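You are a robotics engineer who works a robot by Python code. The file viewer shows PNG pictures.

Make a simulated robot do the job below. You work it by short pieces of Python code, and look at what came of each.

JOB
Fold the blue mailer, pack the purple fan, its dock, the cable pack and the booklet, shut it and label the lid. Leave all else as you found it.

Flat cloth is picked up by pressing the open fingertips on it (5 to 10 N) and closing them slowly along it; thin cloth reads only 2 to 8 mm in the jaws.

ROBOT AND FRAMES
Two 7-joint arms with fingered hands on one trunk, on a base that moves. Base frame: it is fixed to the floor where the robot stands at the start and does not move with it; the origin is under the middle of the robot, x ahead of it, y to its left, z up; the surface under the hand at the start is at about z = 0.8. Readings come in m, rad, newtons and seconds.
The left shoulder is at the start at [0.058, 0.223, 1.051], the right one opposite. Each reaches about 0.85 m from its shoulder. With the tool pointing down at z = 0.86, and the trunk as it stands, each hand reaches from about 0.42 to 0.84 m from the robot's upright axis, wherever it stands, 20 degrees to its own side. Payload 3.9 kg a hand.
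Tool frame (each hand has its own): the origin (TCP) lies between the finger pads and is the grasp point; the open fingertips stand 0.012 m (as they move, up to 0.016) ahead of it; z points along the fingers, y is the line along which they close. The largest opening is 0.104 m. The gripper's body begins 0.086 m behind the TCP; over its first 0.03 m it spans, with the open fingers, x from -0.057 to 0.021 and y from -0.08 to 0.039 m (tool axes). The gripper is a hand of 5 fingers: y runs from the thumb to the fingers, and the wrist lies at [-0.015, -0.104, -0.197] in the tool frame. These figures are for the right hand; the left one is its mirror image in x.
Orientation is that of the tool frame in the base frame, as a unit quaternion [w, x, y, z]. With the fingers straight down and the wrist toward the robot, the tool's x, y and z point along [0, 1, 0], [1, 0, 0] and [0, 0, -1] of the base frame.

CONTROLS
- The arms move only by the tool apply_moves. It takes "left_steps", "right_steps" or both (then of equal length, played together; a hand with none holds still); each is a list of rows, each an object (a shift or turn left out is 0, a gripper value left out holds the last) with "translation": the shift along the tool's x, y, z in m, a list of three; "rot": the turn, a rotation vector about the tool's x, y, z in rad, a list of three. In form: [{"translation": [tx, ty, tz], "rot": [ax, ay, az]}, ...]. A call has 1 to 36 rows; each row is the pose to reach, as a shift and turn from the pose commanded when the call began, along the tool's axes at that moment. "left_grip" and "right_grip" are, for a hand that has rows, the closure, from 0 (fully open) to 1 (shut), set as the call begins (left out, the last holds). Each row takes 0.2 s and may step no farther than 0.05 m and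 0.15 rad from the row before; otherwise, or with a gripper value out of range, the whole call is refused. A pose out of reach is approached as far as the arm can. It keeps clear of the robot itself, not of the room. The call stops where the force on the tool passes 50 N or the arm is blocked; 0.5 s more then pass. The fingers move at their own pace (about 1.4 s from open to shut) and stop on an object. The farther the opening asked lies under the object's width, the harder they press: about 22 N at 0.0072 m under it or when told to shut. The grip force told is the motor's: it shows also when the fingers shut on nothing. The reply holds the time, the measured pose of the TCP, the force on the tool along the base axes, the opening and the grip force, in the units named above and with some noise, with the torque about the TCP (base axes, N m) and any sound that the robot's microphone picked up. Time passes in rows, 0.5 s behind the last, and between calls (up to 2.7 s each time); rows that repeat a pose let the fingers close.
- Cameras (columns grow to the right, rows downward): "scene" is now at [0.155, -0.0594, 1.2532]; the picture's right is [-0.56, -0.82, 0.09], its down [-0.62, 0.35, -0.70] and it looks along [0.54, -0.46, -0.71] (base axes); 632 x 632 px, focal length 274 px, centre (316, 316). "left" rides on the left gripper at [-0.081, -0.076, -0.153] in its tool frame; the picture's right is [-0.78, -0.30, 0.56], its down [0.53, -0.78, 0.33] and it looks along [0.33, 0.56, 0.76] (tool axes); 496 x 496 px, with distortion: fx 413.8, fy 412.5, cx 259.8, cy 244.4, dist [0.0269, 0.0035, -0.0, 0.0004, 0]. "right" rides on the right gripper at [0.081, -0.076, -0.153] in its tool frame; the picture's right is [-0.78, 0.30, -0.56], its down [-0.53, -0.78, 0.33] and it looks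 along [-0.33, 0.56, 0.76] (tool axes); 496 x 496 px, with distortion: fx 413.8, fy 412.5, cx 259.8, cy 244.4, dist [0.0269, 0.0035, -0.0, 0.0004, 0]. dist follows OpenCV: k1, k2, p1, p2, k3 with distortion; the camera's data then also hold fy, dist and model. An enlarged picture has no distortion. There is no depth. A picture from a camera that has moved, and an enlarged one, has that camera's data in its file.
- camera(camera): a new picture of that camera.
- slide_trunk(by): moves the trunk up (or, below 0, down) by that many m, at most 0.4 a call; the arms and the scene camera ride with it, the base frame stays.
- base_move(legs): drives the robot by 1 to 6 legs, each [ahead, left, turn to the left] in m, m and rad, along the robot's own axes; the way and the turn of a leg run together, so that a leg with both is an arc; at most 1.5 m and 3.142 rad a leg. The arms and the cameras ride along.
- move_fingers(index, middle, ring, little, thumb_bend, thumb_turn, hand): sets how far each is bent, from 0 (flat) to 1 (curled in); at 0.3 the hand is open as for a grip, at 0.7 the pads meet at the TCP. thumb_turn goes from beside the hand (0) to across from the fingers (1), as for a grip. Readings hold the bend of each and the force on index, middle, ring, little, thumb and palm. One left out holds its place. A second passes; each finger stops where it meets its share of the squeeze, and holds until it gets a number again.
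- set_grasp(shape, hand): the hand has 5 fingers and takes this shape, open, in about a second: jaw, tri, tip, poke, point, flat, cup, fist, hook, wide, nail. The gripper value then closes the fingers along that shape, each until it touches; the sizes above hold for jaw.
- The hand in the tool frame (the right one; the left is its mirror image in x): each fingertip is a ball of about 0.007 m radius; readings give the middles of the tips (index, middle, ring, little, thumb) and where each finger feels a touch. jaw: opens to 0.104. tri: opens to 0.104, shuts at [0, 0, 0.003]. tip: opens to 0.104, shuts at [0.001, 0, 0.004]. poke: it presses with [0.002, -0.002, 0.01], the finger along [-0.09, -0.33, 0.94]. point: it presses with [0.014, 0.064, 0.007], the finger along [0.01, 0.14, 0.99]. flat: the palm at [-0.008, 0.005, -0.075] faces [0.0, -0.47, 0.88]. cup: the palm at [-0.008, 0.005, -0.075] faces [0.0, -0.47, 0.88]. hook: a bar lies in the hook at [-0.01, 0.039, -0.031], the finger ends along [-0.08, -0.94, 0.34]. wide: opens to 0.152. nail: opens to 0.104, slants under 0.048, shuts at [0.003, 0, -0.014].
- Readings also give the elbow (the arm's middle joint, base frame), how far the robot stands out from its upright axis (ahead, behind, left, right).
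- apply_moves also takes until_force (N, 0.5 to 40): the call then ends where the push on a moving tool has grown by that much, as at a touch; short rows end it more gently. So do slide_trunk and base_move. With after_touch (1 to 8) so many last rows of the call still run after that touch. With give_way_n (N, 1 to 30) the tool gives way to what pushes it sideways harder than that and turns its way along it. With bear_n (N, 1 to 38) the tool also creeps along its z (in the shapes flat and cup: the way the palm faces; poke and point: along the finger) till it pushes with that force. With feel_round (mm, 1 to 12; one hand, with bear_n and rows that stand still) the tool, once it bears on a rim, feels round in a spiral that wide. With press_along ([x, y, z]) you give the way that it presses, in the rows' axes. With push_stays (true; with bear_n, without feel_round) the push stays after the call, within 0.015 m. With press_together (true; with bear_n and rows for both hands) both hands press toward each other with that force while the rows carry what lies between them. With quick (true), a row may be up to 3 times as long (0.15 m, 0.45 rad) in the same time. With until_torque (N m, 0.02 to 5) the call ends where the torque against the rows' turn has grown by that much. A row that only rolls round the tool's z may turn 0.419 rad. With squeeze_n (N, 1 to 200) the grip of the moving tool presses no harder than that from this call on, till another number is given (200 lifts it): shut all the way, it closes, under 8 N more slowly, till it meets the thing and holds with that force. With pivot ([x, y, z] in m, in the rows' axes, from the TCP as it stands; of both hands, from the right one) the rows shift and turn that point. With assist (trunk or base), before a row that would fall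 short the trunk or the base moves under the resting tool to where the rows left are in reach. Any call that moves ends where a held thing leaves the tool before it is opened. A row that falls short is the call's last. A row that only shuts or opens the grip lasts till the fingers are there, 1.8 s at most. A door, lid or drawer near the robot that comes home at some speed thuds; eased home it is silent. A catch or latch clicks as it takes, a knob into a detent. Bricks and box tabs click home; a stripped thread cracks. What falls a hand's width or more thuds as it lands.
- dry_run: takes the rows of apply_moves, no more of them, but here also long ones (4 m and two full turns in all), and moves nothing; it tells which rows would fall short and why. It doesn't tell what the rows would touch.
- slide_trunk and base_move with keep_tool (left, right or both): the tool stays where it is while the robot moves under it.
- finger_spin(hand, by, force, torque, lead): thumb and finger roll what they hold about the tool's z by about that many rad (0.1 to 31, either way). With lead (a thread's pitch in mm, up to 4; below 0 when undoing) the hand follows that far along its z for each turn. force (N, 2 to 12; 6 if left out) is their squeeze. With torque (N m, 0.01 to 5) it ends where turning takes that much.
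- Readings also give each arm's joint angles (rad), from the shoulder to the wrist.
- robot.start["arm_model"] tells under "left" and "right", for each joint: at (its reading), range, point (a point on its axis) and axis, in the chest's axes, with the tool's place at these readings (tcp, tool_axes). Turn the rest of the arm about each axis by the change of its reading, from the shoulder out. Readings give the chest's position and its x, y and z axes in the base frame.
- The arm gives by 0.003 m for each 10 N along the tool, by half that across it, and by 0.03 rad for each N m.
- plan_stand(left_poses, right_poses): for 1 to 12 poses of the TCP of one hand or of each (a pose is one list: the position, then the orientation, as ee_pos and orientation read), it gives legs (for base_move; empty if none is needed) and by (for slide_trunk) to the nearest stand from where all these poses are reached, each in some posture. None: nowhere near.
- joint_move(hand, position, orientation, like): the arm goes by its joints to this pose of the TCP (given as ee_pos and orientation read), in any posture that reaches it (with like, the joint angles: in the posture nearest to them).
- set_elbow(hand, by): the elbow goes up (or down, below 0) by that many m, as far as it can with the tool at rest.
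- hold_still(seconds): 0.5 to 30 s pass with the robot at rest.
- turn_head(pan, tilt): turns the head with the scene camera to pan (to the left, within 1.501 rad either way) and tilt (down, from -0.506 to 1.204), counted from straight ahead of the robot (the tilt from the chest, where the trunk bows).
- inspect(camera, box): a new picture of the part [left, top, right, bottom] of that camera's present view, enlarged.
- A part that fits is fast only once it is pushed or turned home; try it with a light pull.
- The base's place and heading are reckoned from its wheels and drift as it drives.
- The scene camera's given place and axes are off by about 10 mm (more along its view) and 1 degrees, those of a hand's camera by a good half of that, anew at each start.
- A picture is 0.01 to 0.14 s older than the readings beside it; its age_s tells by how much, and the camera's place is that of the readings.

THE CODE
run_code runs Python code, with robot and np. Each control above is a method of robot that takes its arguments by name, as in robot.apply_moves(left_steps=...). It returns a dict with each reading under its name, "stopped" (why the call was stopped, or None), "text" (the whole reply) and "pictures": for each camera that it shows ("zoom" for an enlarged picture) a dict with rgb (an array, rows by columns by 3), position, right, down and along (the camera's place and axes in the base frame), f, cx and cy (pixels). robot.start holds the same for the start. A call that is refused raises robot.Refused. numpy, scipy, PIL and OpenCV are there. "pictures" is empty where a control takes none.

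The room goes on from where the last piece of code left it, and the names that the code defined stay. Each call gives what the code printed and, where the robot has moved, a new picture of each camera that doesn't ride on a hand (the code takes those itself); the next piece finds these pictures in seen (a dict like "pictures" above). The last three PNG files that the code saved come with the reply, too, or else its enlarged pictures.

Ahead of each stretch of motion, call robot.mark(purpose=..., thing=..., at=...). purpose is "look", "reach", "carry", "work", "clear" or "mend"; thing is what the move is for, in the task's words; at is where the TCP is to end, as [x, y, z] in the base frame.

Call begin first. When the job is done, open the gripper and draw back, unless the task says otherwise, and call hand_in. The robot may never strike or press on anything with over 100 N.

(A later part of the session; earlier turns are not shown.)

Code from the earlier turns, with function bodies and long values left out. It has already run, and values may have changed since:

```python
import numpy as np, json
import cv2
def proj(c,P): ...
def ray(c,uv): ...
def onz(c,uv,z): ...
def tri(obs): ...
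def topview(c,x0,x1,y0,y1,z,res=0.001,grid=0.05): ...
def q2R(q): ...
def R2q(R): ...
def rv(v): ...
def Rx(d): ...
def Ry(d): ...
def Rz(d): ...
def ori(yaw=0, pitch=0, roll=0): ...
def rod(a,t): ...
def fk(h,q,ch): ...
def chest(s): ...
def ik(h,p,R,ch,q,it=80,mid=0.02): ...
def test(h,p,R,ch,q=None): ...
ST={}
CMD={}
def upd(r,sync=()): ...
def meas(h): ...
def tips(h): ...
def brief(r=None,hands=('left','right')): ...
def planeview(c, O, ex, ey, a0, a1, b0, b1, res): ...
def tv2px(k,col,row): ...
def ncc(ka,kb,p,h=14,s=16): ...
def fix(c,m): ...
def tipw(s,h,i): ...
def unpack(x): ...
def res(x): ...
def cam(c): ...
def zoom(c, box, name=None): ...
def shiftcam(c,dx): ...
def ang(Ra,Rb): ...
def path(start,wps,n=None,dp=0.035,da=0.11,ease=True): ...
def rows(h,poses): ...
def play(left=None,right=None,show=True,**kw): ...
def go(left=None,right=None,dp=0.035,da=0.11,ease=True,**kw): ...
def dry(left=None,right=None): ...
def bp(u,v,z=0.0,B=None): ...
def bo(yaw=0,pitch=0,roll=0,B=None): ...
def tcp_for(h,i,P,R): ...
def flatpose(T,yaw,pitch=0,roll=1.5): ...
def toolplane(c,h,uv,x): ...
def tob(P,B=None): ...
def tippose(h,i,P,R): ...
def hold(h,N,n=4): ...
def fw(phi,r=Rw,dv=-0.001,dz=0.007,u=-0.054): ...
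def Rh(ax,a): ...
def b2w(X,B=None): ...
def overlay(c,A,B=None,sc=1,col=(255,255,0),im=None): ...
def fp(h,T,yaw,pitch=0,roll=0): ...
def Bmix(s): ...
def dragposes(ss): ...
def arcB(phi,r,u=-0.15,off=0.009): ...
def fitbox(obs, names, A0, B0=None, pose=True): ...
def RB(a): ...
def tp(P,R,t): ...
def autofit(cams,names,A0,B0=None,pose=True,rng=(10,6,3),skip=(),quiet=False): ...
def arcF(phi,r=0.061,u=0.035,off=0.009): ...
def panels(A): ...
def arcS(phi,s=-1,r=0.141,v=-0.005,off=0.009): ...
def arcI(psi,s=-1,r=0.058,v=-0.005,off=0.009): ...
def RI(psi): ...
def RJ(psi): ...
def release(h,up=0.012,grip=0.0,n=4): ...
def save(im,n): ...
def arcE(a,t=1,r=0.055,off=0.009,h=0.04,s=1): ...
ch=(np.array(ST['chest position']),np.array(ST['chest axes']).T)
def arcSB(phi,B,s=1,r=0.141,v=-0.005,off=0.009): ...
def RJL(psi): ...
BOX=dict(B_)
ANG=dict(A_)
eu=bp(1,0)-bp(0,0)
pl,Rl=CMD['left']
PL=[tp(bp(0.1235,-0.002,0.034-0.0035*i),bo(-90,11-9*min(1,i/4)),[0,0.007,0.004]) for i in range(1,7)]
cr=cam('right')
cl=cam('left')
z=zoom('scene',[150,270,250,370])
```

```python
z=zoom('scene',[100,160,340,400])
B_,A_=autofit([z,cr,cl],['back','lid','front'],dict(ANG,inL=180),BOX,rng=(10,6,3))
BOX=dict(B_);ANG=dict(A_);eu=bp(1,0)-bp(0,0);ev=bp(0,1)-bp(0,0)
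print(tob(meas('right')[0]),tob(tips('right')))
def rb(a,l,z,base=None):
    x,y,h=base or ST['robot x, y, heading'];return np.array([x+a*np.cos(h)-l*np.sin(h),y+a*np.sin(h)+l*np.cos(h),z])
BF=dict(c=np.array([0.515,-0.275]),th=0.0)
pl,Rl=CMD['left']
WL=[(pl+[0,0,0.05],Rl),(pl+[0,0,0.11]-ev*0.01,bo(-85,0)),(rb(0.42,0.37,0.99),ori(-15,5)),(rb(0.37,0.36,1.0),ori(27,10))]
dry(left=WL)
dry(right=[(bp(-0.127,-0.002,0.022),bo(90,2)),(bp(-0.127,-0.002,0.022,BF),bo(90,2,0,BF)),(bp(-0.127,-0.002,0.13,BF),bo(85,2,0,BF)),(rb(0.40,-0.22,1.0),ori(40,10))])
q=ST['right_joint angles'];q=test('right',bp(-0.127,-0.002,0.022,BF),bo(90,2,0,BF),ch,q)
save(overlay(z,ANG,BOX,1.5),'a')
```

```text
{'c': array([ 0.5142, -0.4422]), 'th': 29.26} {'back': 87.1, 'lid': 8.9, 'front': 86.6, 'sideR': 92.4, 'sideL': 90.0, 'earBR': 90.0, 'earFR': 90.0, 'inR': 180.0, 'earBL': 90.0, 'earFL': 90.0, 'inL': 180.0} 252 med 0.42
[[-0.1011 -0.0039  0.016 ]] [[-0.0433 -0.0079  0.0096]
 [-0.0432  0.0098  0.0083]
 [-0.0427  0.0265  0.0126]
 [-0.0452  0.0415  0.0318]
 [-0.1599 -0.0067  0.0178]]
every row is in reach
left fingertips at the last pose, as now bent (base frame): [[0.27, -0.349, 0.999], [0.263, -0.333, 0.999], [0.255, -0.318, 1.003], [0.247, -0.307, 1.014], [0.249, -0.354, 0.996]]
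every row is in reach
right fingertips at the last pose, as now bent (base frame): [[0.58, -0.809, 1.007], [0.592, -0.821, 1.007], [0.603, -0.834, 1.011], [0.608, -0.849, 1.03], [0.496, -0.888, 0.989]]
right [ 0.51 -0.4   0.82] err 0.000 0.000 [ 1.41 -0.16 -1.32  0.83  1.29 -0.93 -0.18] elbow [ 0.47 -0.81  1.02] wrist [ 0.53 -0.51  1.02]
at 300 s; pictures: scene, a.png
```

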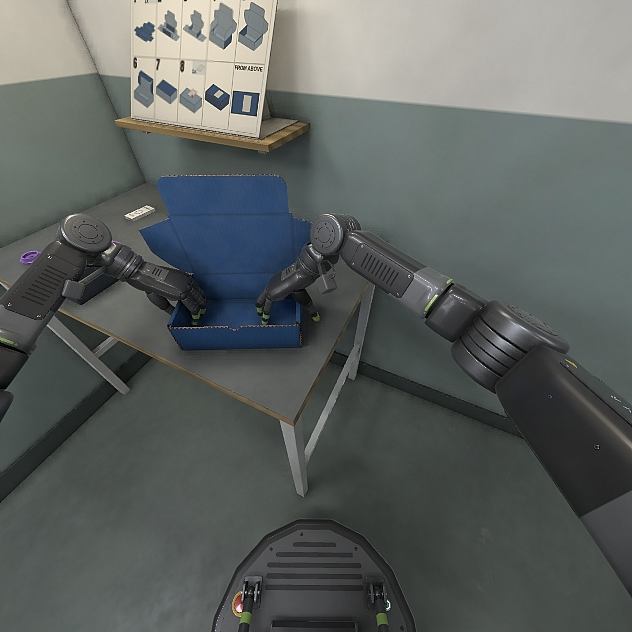

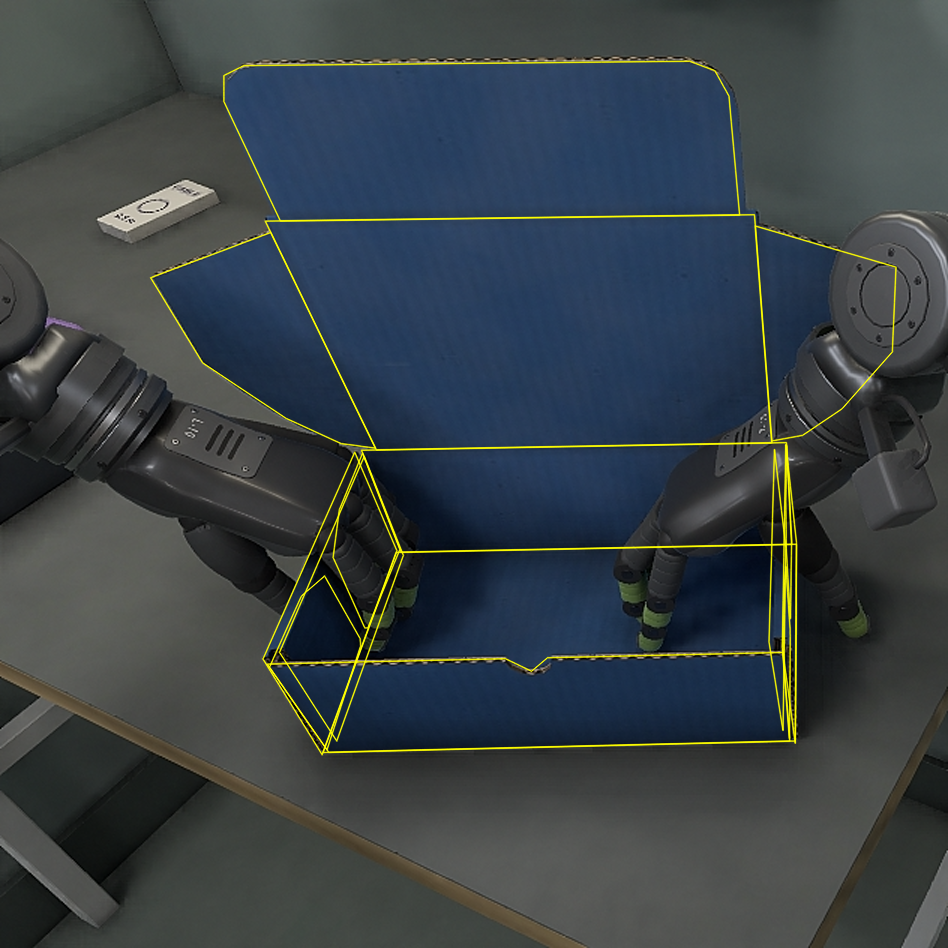

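```python
PL=[(pl+eu*0.0,Rl)]+path(CMD['left'],WL,None)
n=len(PL);print(n)
pr,Rr=CMD['right']
PR=path(CMD['right'],[(pr+[0,0,0.016]-eu*0.008,bo(88,-2)),(bp(-0.1265,-0.002,0.033),bo(90,2))],6)
robot.mark(purpose='clear',thing='left wall of the mailer',at=[float(x) for x in WL[-1][0]])
r=play(left=PL,right=PR,left_grip=0.3,right_grip=1.0,squeeze_n=200)
CMD['right']=meas('right')
cs=cam('scene');cr=cam('right');cl=cam('left')
z=zoom('scene',[100,160,340,400])
B_,A_=autofit([z,cr],['back','lid','front'],ANG,BOX,rng=(10,6,3))
print(tob(tips('right'),B_))
zi=zoom('scene',[0,190,160,330],'zi')
save(overlay(z,A_,B_,1.5),'a');save(cv2.resize(cl['rgb'],None,fx=2,fy=2),'l')
cs_far=cs;zi_far=zi;cl_far=cl
```

```text
20
  > left joints allow a turn about the tool's z of: [0.0, -0.349]
  > right joints allow a turn about the tool's z of: [3.142, -0.524]
left p [ 0.2493 -0.3524  0.998 ] F [0.7, -0.2, -0.2] w 0.0755 ff [0.0, 0.0, 0.0, 0.1, 0.0, 0.1] q [0.565, 2.274, -0.475, 2.45, 1.339, -0.504, 0.976]
right p [ 0.574  -0.5522  0.8303] F [0.8, 1.7, 0.5] w 0.0093 ff [2.0, 13.0, 0.0, 0.0, 13.8, 0.0] q [1.319, 0.183, -1.087, 1.058, 1.559, -1.299, -0.888]
{'c': array([ 0.5185, -0.4418]), 'th': 28.8} {'back': 82.1, 'lid': 8.2, 'front': 92.7, 'sideR': 92.4, 'sideL': 90.0, 'earBR': 90.0, 'earFR': 90.0, 'inR': 180.0, 'earBL': 90.0, 'earFL': 90.0, 'inL': 180.0} 74 med 1.25
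[[-0.1133 -0.0102  0.026 ]
 [-0.1211  0.0061  0.0232]
 [-0.1253  0.0217  0.029 ]
 [-0.121   0.0369  0.0395]
 [-0.1354 -0.0094  0.0263]]
at 306 s; pictures: scene, zi.png, a.png, l.png
```

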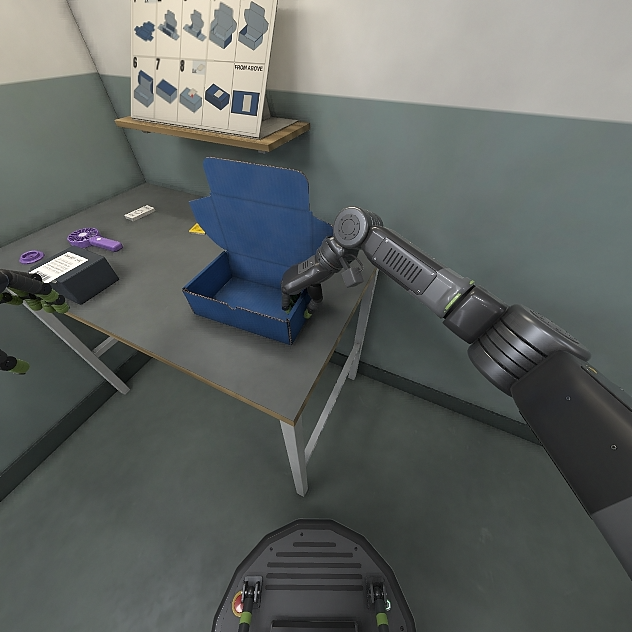

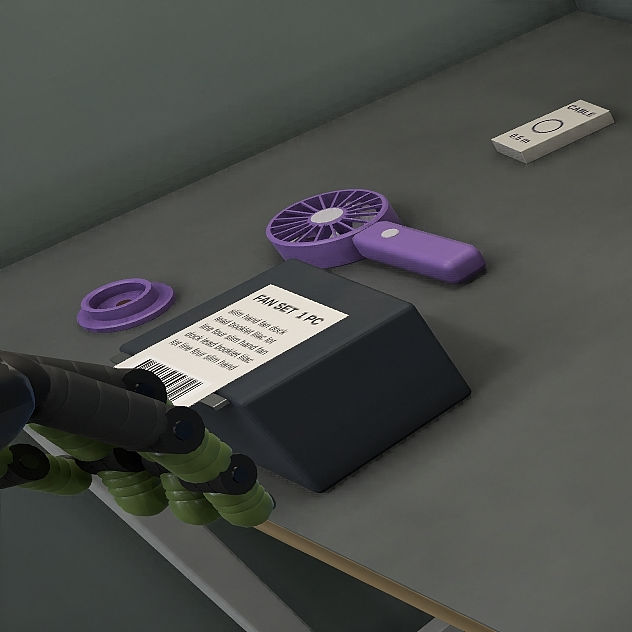

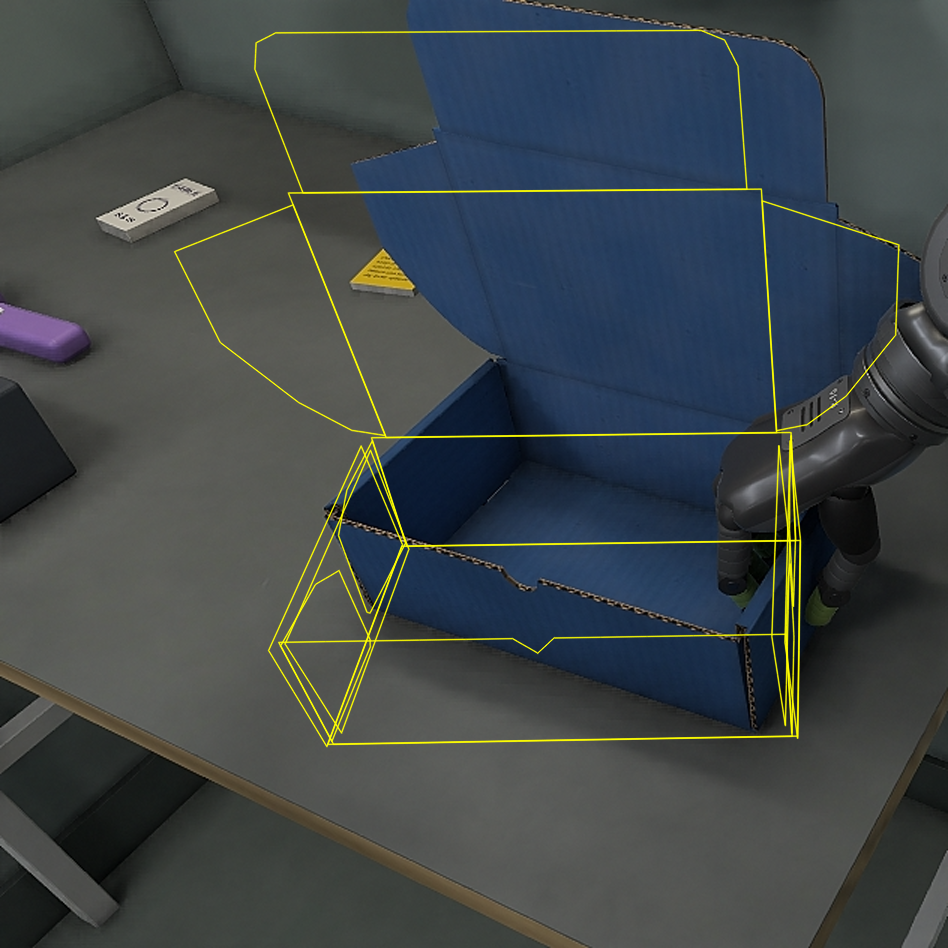

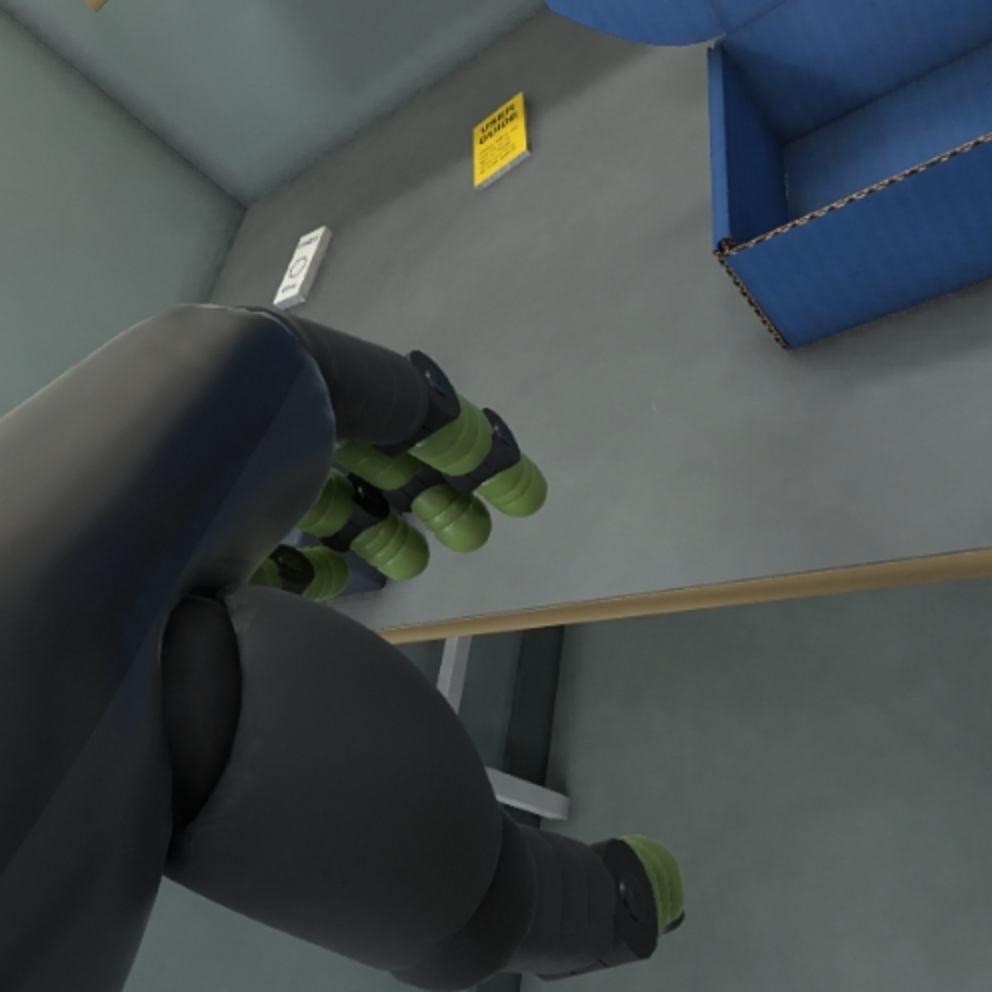

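```python
z=zoom('scene',[150,140,370,360])
best=None
for th in (0,4,8):
    t=np.radians(th);c0=meas('right')[0][:2]+0.122*np.array([-np.sin(t),np.cos(t)])
    B_,A_=autofit([z,cr,cl],['back','lid','front'],dict(ANG),dict(c=c0,th=th),rng=(25,14,8,4))
save(overlay(z,A_,B_,1.5),'a');save(np.hstack([overlay(cl,A_,B_,1.5),overlay(cr,A_,B_,1.5)]),'l')
print(tob(tips('right'),B_),ST['right_touch'],ST['right_ft_torque'],ST['left_elbow'],ST['stands out'])
```

```text
{'c': array([ 0.5659, -0.4332]), 'th': 6.21} {'back': 85.0, 'lid': 9.5, 'front': 90.0, 'sideR': 92.4, 'sideL': 90.0, 'earBR': 90.0, 'earFR': 90.0, 'inR': 180.0, 'earBL': 90.0, 'earFL': 90.0, 'inL': 180.0} 395 med 0.95
{'c': array([ 0.566 , -0.4332]), 'th': 6.22} {'back': 85.1, 'lid': 9.4, 'front': 90.0, 'sideR': 92.4, 'sideL': 90.0, 'earBR': 90.0, 'earFR': 90.0, 'inR': 180.0, 'earBL': 90.0, 'earFL': 90.0, 'inL': 180.0} 398 med 0.97
{'c': array([ 0.5659, -0.4332]), 'th': 6.22} {'back': 84.9, 'lid': 9.6, 'front': 90.0, 'sideR': 92.4, 'sideL': 90.0, 'earBR': 90.0, 'earFR': 90.0, 'inR': 180.0, 'earBL': 90.0, 'earFL': 90.0, 'inL': 180.0} 394 med 0.94
[[-0.1121 -0.014   0.026 ]
 [-0.113   0.004   0.0232]
 [-0.1108  0.02    0.029 ]
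 [-0.101   0.0324  0.0395]
 [-0.1322 -0.0048  0.0263]] [[0.0078, 0.0055, 0.0015], [-0.009, -0.0018, 0.0042], None, None, [0.0013, -0.0081, 0.001]] [0.11, -0.01, 0.12] [-0.1599, -0.4302, 1.2877] [0.636, 0.409, 0.56, 0.344]
at 306 s; pictures: a.png, l.png
```

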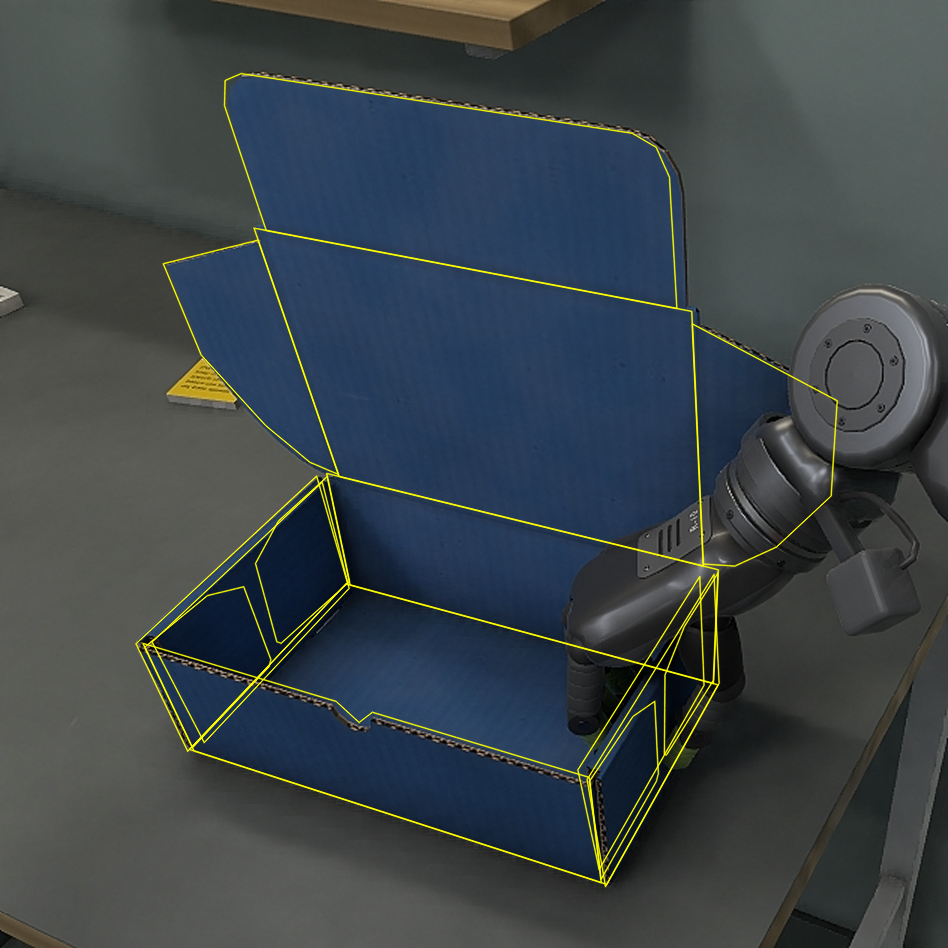

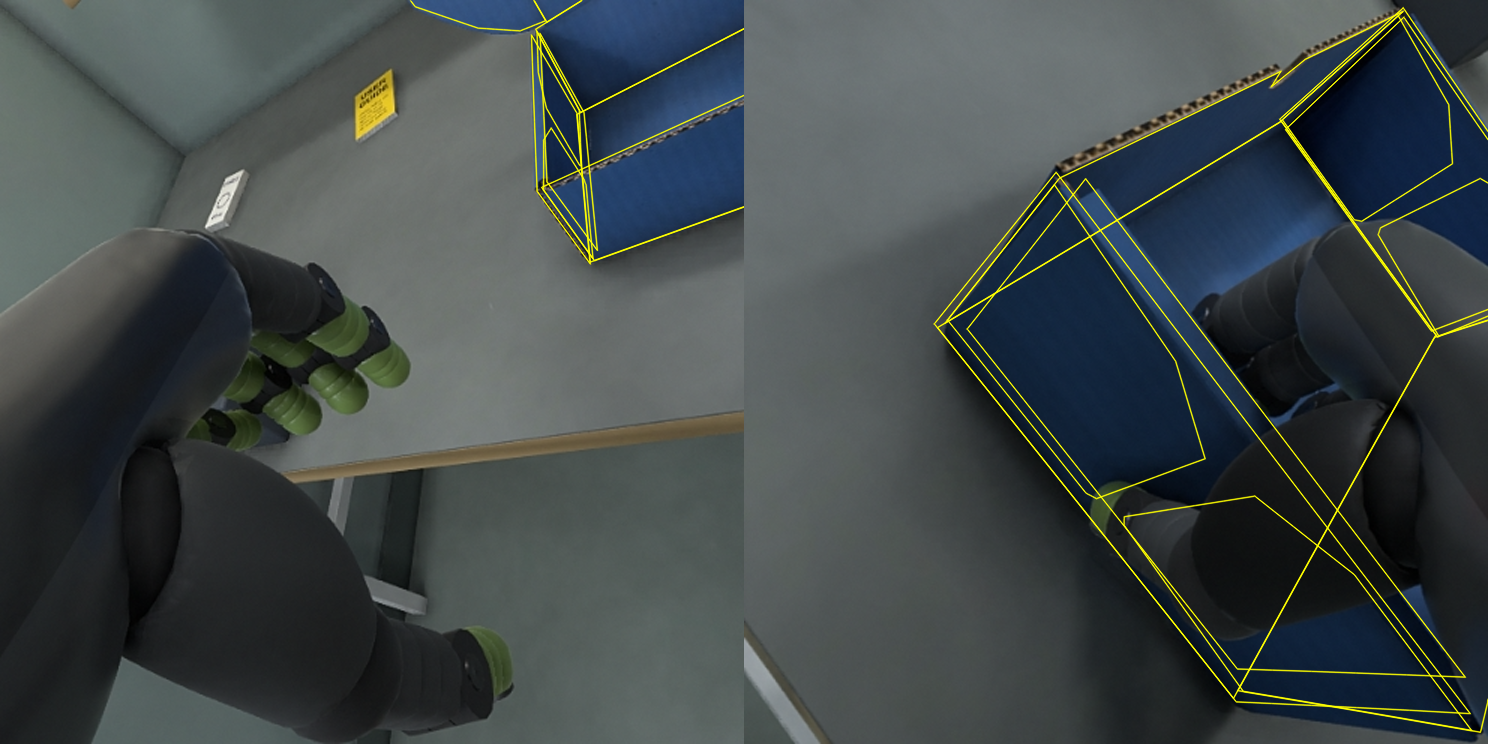

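```python
BOX=dict(B_);ANG=dict(A_,back=87,front=87)
pr,Rr=CMD['right'];pt=np.array([0.515,-0.402,pr[2]])
d=dry(right=[(pt,Rr)])
if 'every row is in reach' in d['text']:
    robot.mark(purpose='carry',thing='blue mailer',at=[float(x) for x in pt])
    r=go(right=[(pt,Rr)],dp=0.016)
    cs=cam('scene');cr=cam('right');cl=cam('left')
    z=zoom('scene',[90,120,330,360])
    for th in (-12,0):
        t=np.radians(th);c0=meas('right')[0][:2]+0.122*np.array([-np.sin(t),np.cos(t)])
        B_,A_=autofit([z,cr,cl],['back','lid','front'],dict(ANG),dict(c=c0,th=th),rng=(25,14,8,4))
    save(overlay(z,A_,B_,1.5),'a');save(np.hstack([overlay(cl,A_,B_,1.5),overlay(cr,A_,B_,1.5)]),'l')
```

```text
right hand would fall short: row 1 (row 1: joint 2 at its end (1 is at the shoulder); short by 0.014 m and 0.0 rad; the last pose is in reach with the trunk moved by -0.15 m; with assist the robot looks for a place from which the rows are in reach)
right fingertips at the last pose, as now bent (base frame): [[0.505, -0.398, 0.83], [0.523, -0.396, 0.826], [0.539, -0.392, 0.832], [0.551, -0.382, 0.842], [0.517, -0.416, 0.829]]
at 306 s; pictures: scene
```

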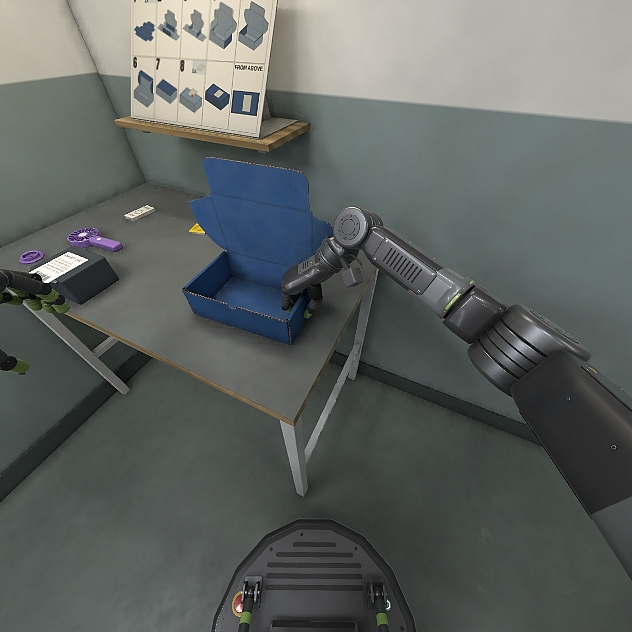

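```python
pt=np.array([0.515,-0.412,pr[2]]);Rt=Rz(-8)@Rr
d=dry(right=[(pt,Rt)])
if 'every row is in reach' in d['text']:
    robot.mark(purpose='carry',thing='blue mailer',at=[float(x) for x in pt])
    r=go(right=[(pt,Rt)],dp=0.016)
    cs=cam('scene');cr=cam('right');cl=cam('left')
    z=zoom('scene',[90,120,330,360])
    for th in (-12,0):
        t=np.radians(th);c0=meas('right')[0][:2]+0.122*np.array([-np.sin(t),np.cos(t)])
        B_,A_=autofit([z,cr,cl],['back','lid','front'],dict(ANG),dict(c=c0,th=th),rng=(25,14,8,4))
    save(overlay(z,A_,B_,1.5),'a');save(np.hstack([overlay(cl,A_,B_,1.5),overlay(cr,A_,B_,1.5)]),'l')
```

```text
every row is in reach
right fingertips at the last pose, as now bent (base frame): [[0.506, -0.406, 0.83], [0.524, -0.408, 0.826], [0.541, -0.406, 0.832], [0.553, -0.397, 0.842], [0.515, -0.426, 0.829]]
  > right joints allow a turn about the tool's z of: [1.571, 0.0]
left p [ 0.2492 -0.3524  0.9983] F [0.5, 0.1, -0.3] w 0.0755 ff [0.0, 0.0, 0.1, 0.0, 0.1, 0.0] q [0.565, 2.276, -0.469, 2.452, 1.342, -0.506, 0.976]
right p [ 0.5148 -0.4133  0.8302] F [0.2, 0.0, 0.0] w 0.0094 ff [4.4, 12.4, 0.0, 0.0, 17.0, 0.1] q [1.503, -0.257, -1.382, 0.522, 1.759, -1.056, -0.833]
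{'c': array([ 0.5411, -0.2947]), 'th': -9.62} {'back': 85.0, 'lid': 5.3, 'front': 90.0, 'sideR': 92.4, 'sideL': 90.0, 'earBR': 90.0, 'earFR': 90.0, 'inR': 180.0, 'earBL': 90.0, 'earFL': 90.0, 'inL': 180.0} 514 med 1.08
{'c': array([ 0.541 , -0.2943]), 'th': -9.37} {'back': 97.4, 'lid': 13.4, 'front': 89.9, 'sideR': 92.4, 'sideL': 90.0, 'earBR': 90.0, 'earFR': 90.0, 'inR': 180.0, 'earBL': 90.0, 'earFL': 90.0, 'inL': 180.0} 393 med 0.87
at 309 s; pictures: scene, a.png, l.png
```

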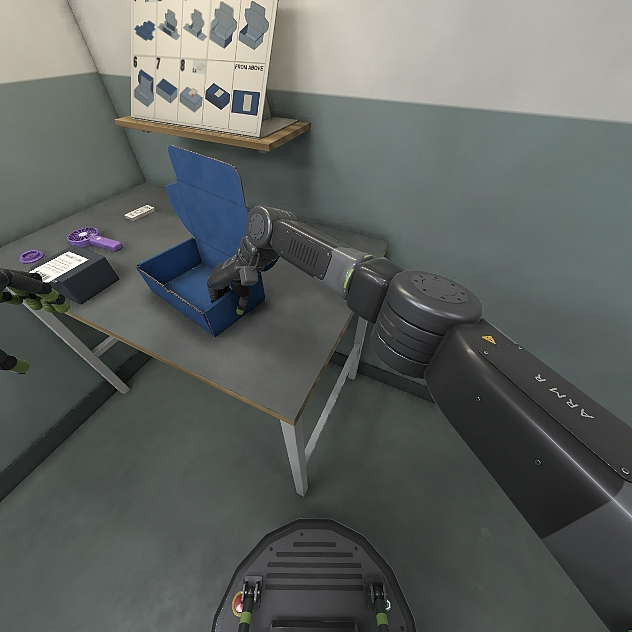

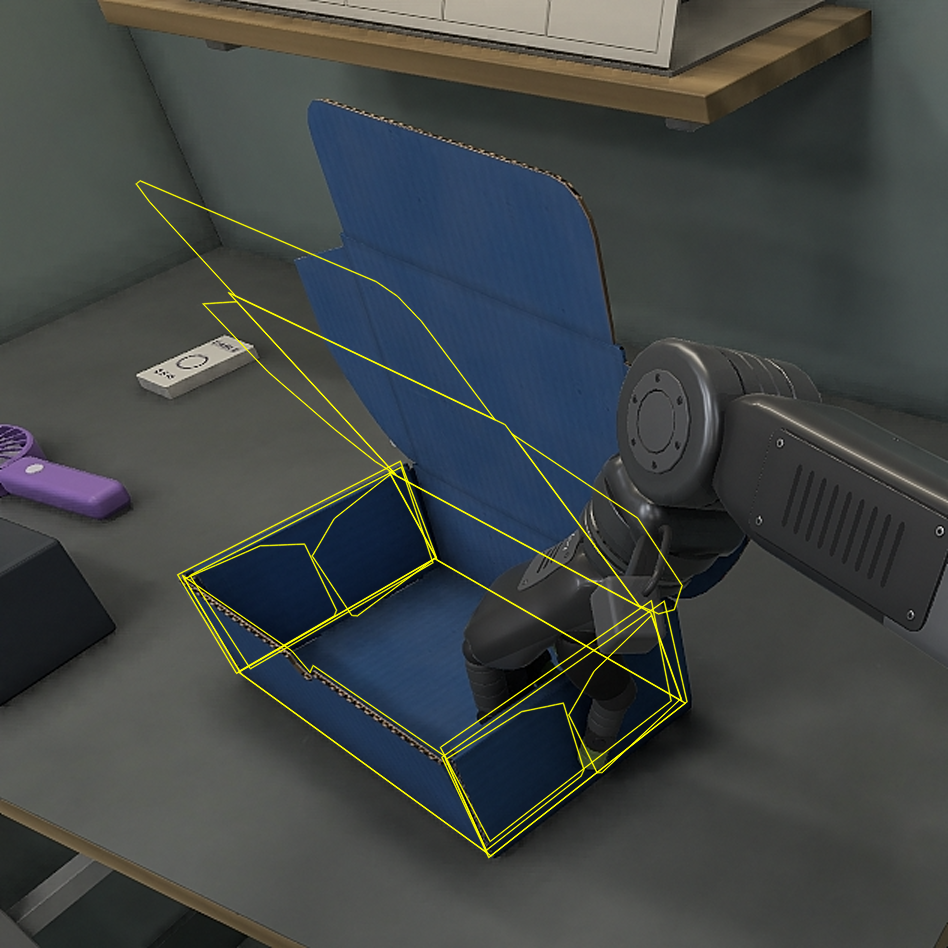

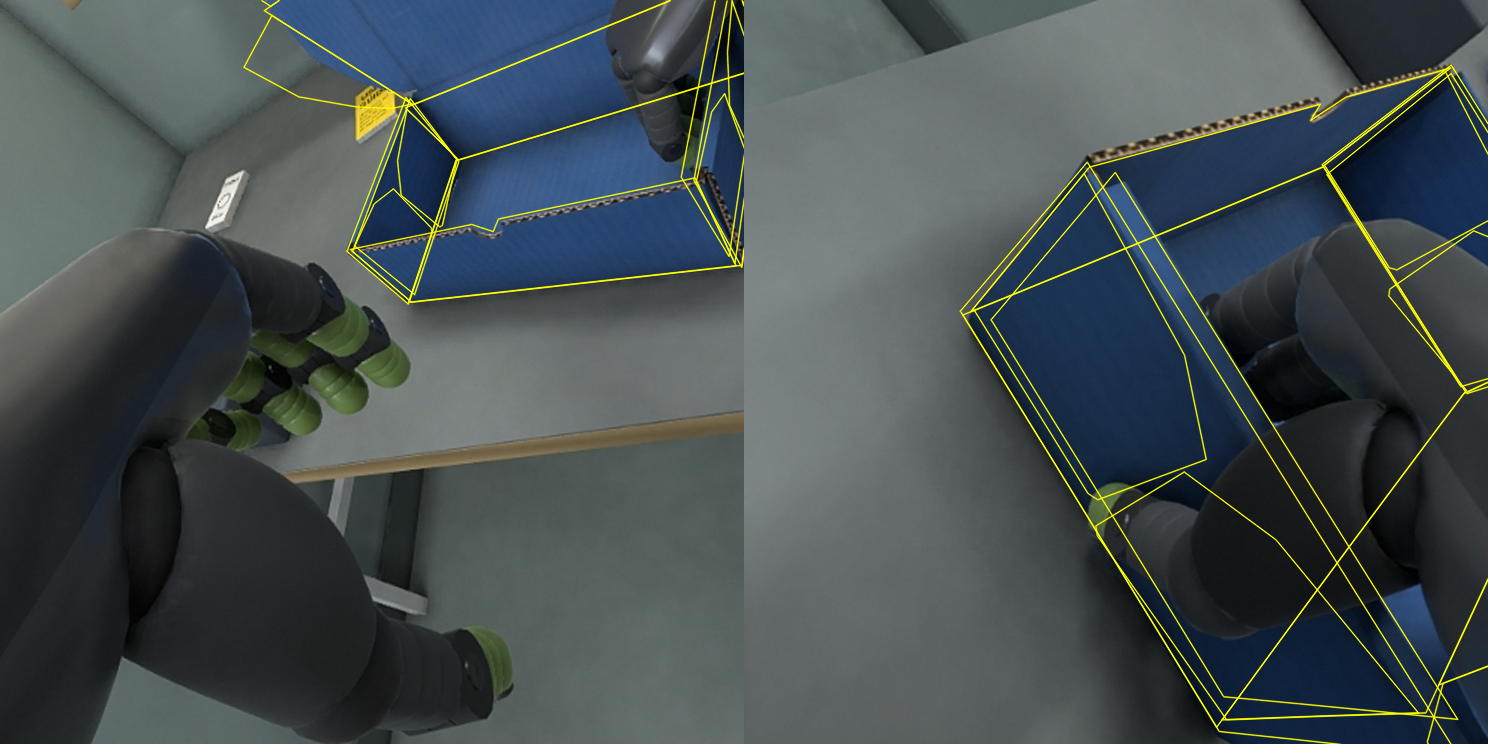

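```python
BOX=dict(c=np.array([0.5411,-0.2947]),th=-9.6);ANG=dict(ANG,back=86,lid=7,front=87);eu=bp(1,0)-bp(0,0);ev=bp(0,1)-bp(0,0)
pr,Rr=CMD['right']
WR=[(pr+[0,0,0.03]-ev*0.006,Rz(-8)@Rr),(pr+[0,0,0.085]-ev*0.02,Rz(-20)@Rr),(pr+[0,0,0.14]-ev*0.03-eu*0.10,ori(78,8)),(rb(0.47,-0.05,0.98),ori(58,15)),(rb(0.45,-0.26,0.98),ori(42,20))]
d=dry(right=WR)
PR=[(pr,Rr)]*2+path(CMD['right'],WR,None,dp=0.04)
robot.mark(purpose='clear',thing='blue mailer',at=[float(x) for x in WR[-1][0]])
if 'every row' in d['text']:
    r=play(right=PR,right_grip=0.5)
cs=cam('scene');cl=cam('left')
z=zoom('scene',[90,120,330,360])
B_,A_=autofit([z,cl],['back','lid','front'],dict(ANG),BOX,rng=(14,8,4))
save(overlay(z,A_,B_,1.5),'a')
```

```text
every row is in reach
right fingertips at the last pose, as now bent (base frame): [[0.61, -0.857, 0.984], [0.614, -0.876, 0.978], [0.621, -0.89, 0.981], [0.633, -0.901, 0.993], [0.595, -0.873, 0.975]]
  > right joints allow a turn about the tool's z of: [1.92, -3.84]
left p [ 0.2496 -0.3551  0.9995] F [-0.5, -0.3, 1.2] w 0.0755 ff [0.0, 0.0, 0.0, 0.0, 0.0, 0.1] q [0.567, 2.279, -0.475, 2.449, 1.349, -0.499, 0.967]
right p [ 0.6045 -0.8677  0.9834] F [0.4, -0.3, -0.5] w 0.0516 ff [0.1, 0.0, 0.0, 0.1, 0.0, 0.0] q [1.796, 1.466, -1.531, 2.386, 0.988, -0.922, 0.873]
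{'c': array([ 0.5422, -0.3019]), 'th': -7.81} {'back': 86.2, 'lid': 8.4, 'front': 94.6, 'sideR': 92.4, 'sideL': 90.0, 'earBR': 90.0, 'earFR': 90.0, 'inR': 180.0, 'earBL': 90.0, 'earFL': 90.0, 'inL': 180.0} 407 med 0.36
at 316 s; pictures: scene, a.png
```

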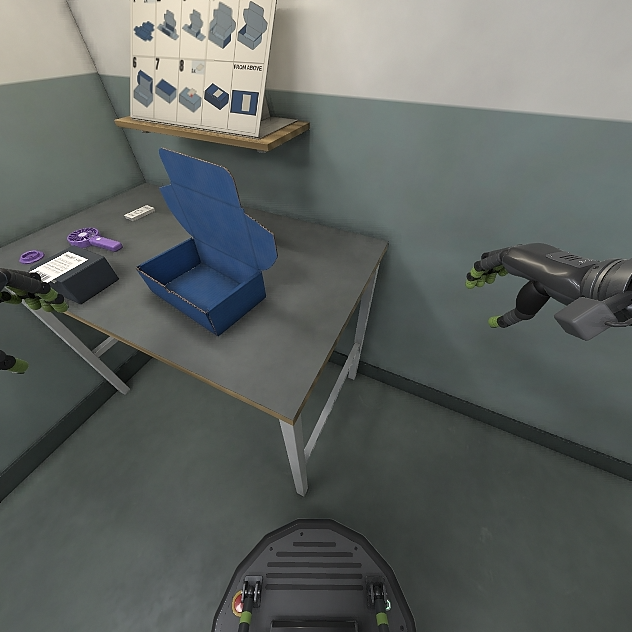

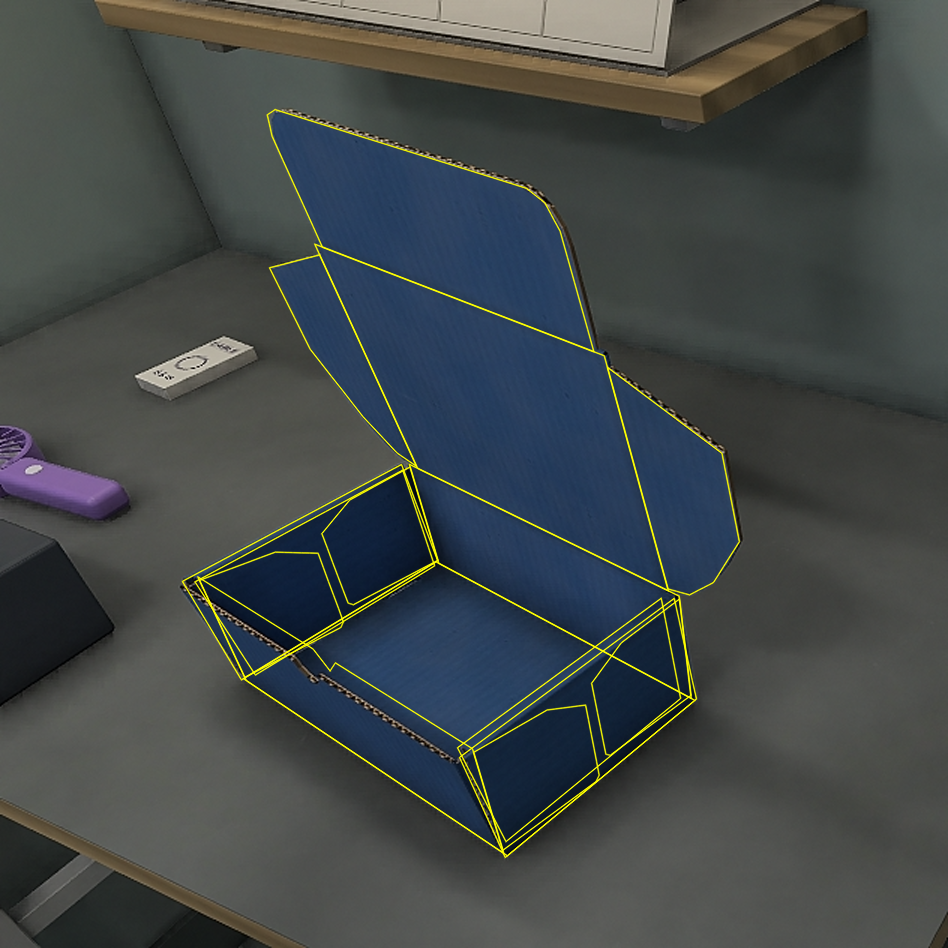

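```python
BOX=dict(B_);ANG=dict(A_,front=87);eu=bp(1,0)-bp(0,0);ev=bp(0,1)-bp(0,0)
zf=zoom('scene',[60,205,130,275]);zd=zoom('scene',[5,232,60,287]);zc=zoom('scene',[115,190,165,240]);zl=zoom('scene',[10,225,130,345])
save(np.vstack([np.hstack([zf['rgb'],zd['rgb']]),np.hstack([zc['rgb'],zl['rgb']])]),'a')
zi=zoom('scene',[0,180,180,330])
save(topview(zi,0.30,0.90,-0.1,0.42,0.82,0.0006),'t')
far=dict(zf=zf,zd=zd,zc=zc,zl=zl,zi=zi)
```

```text
at 316 s; pictures: a.png, t.png
```

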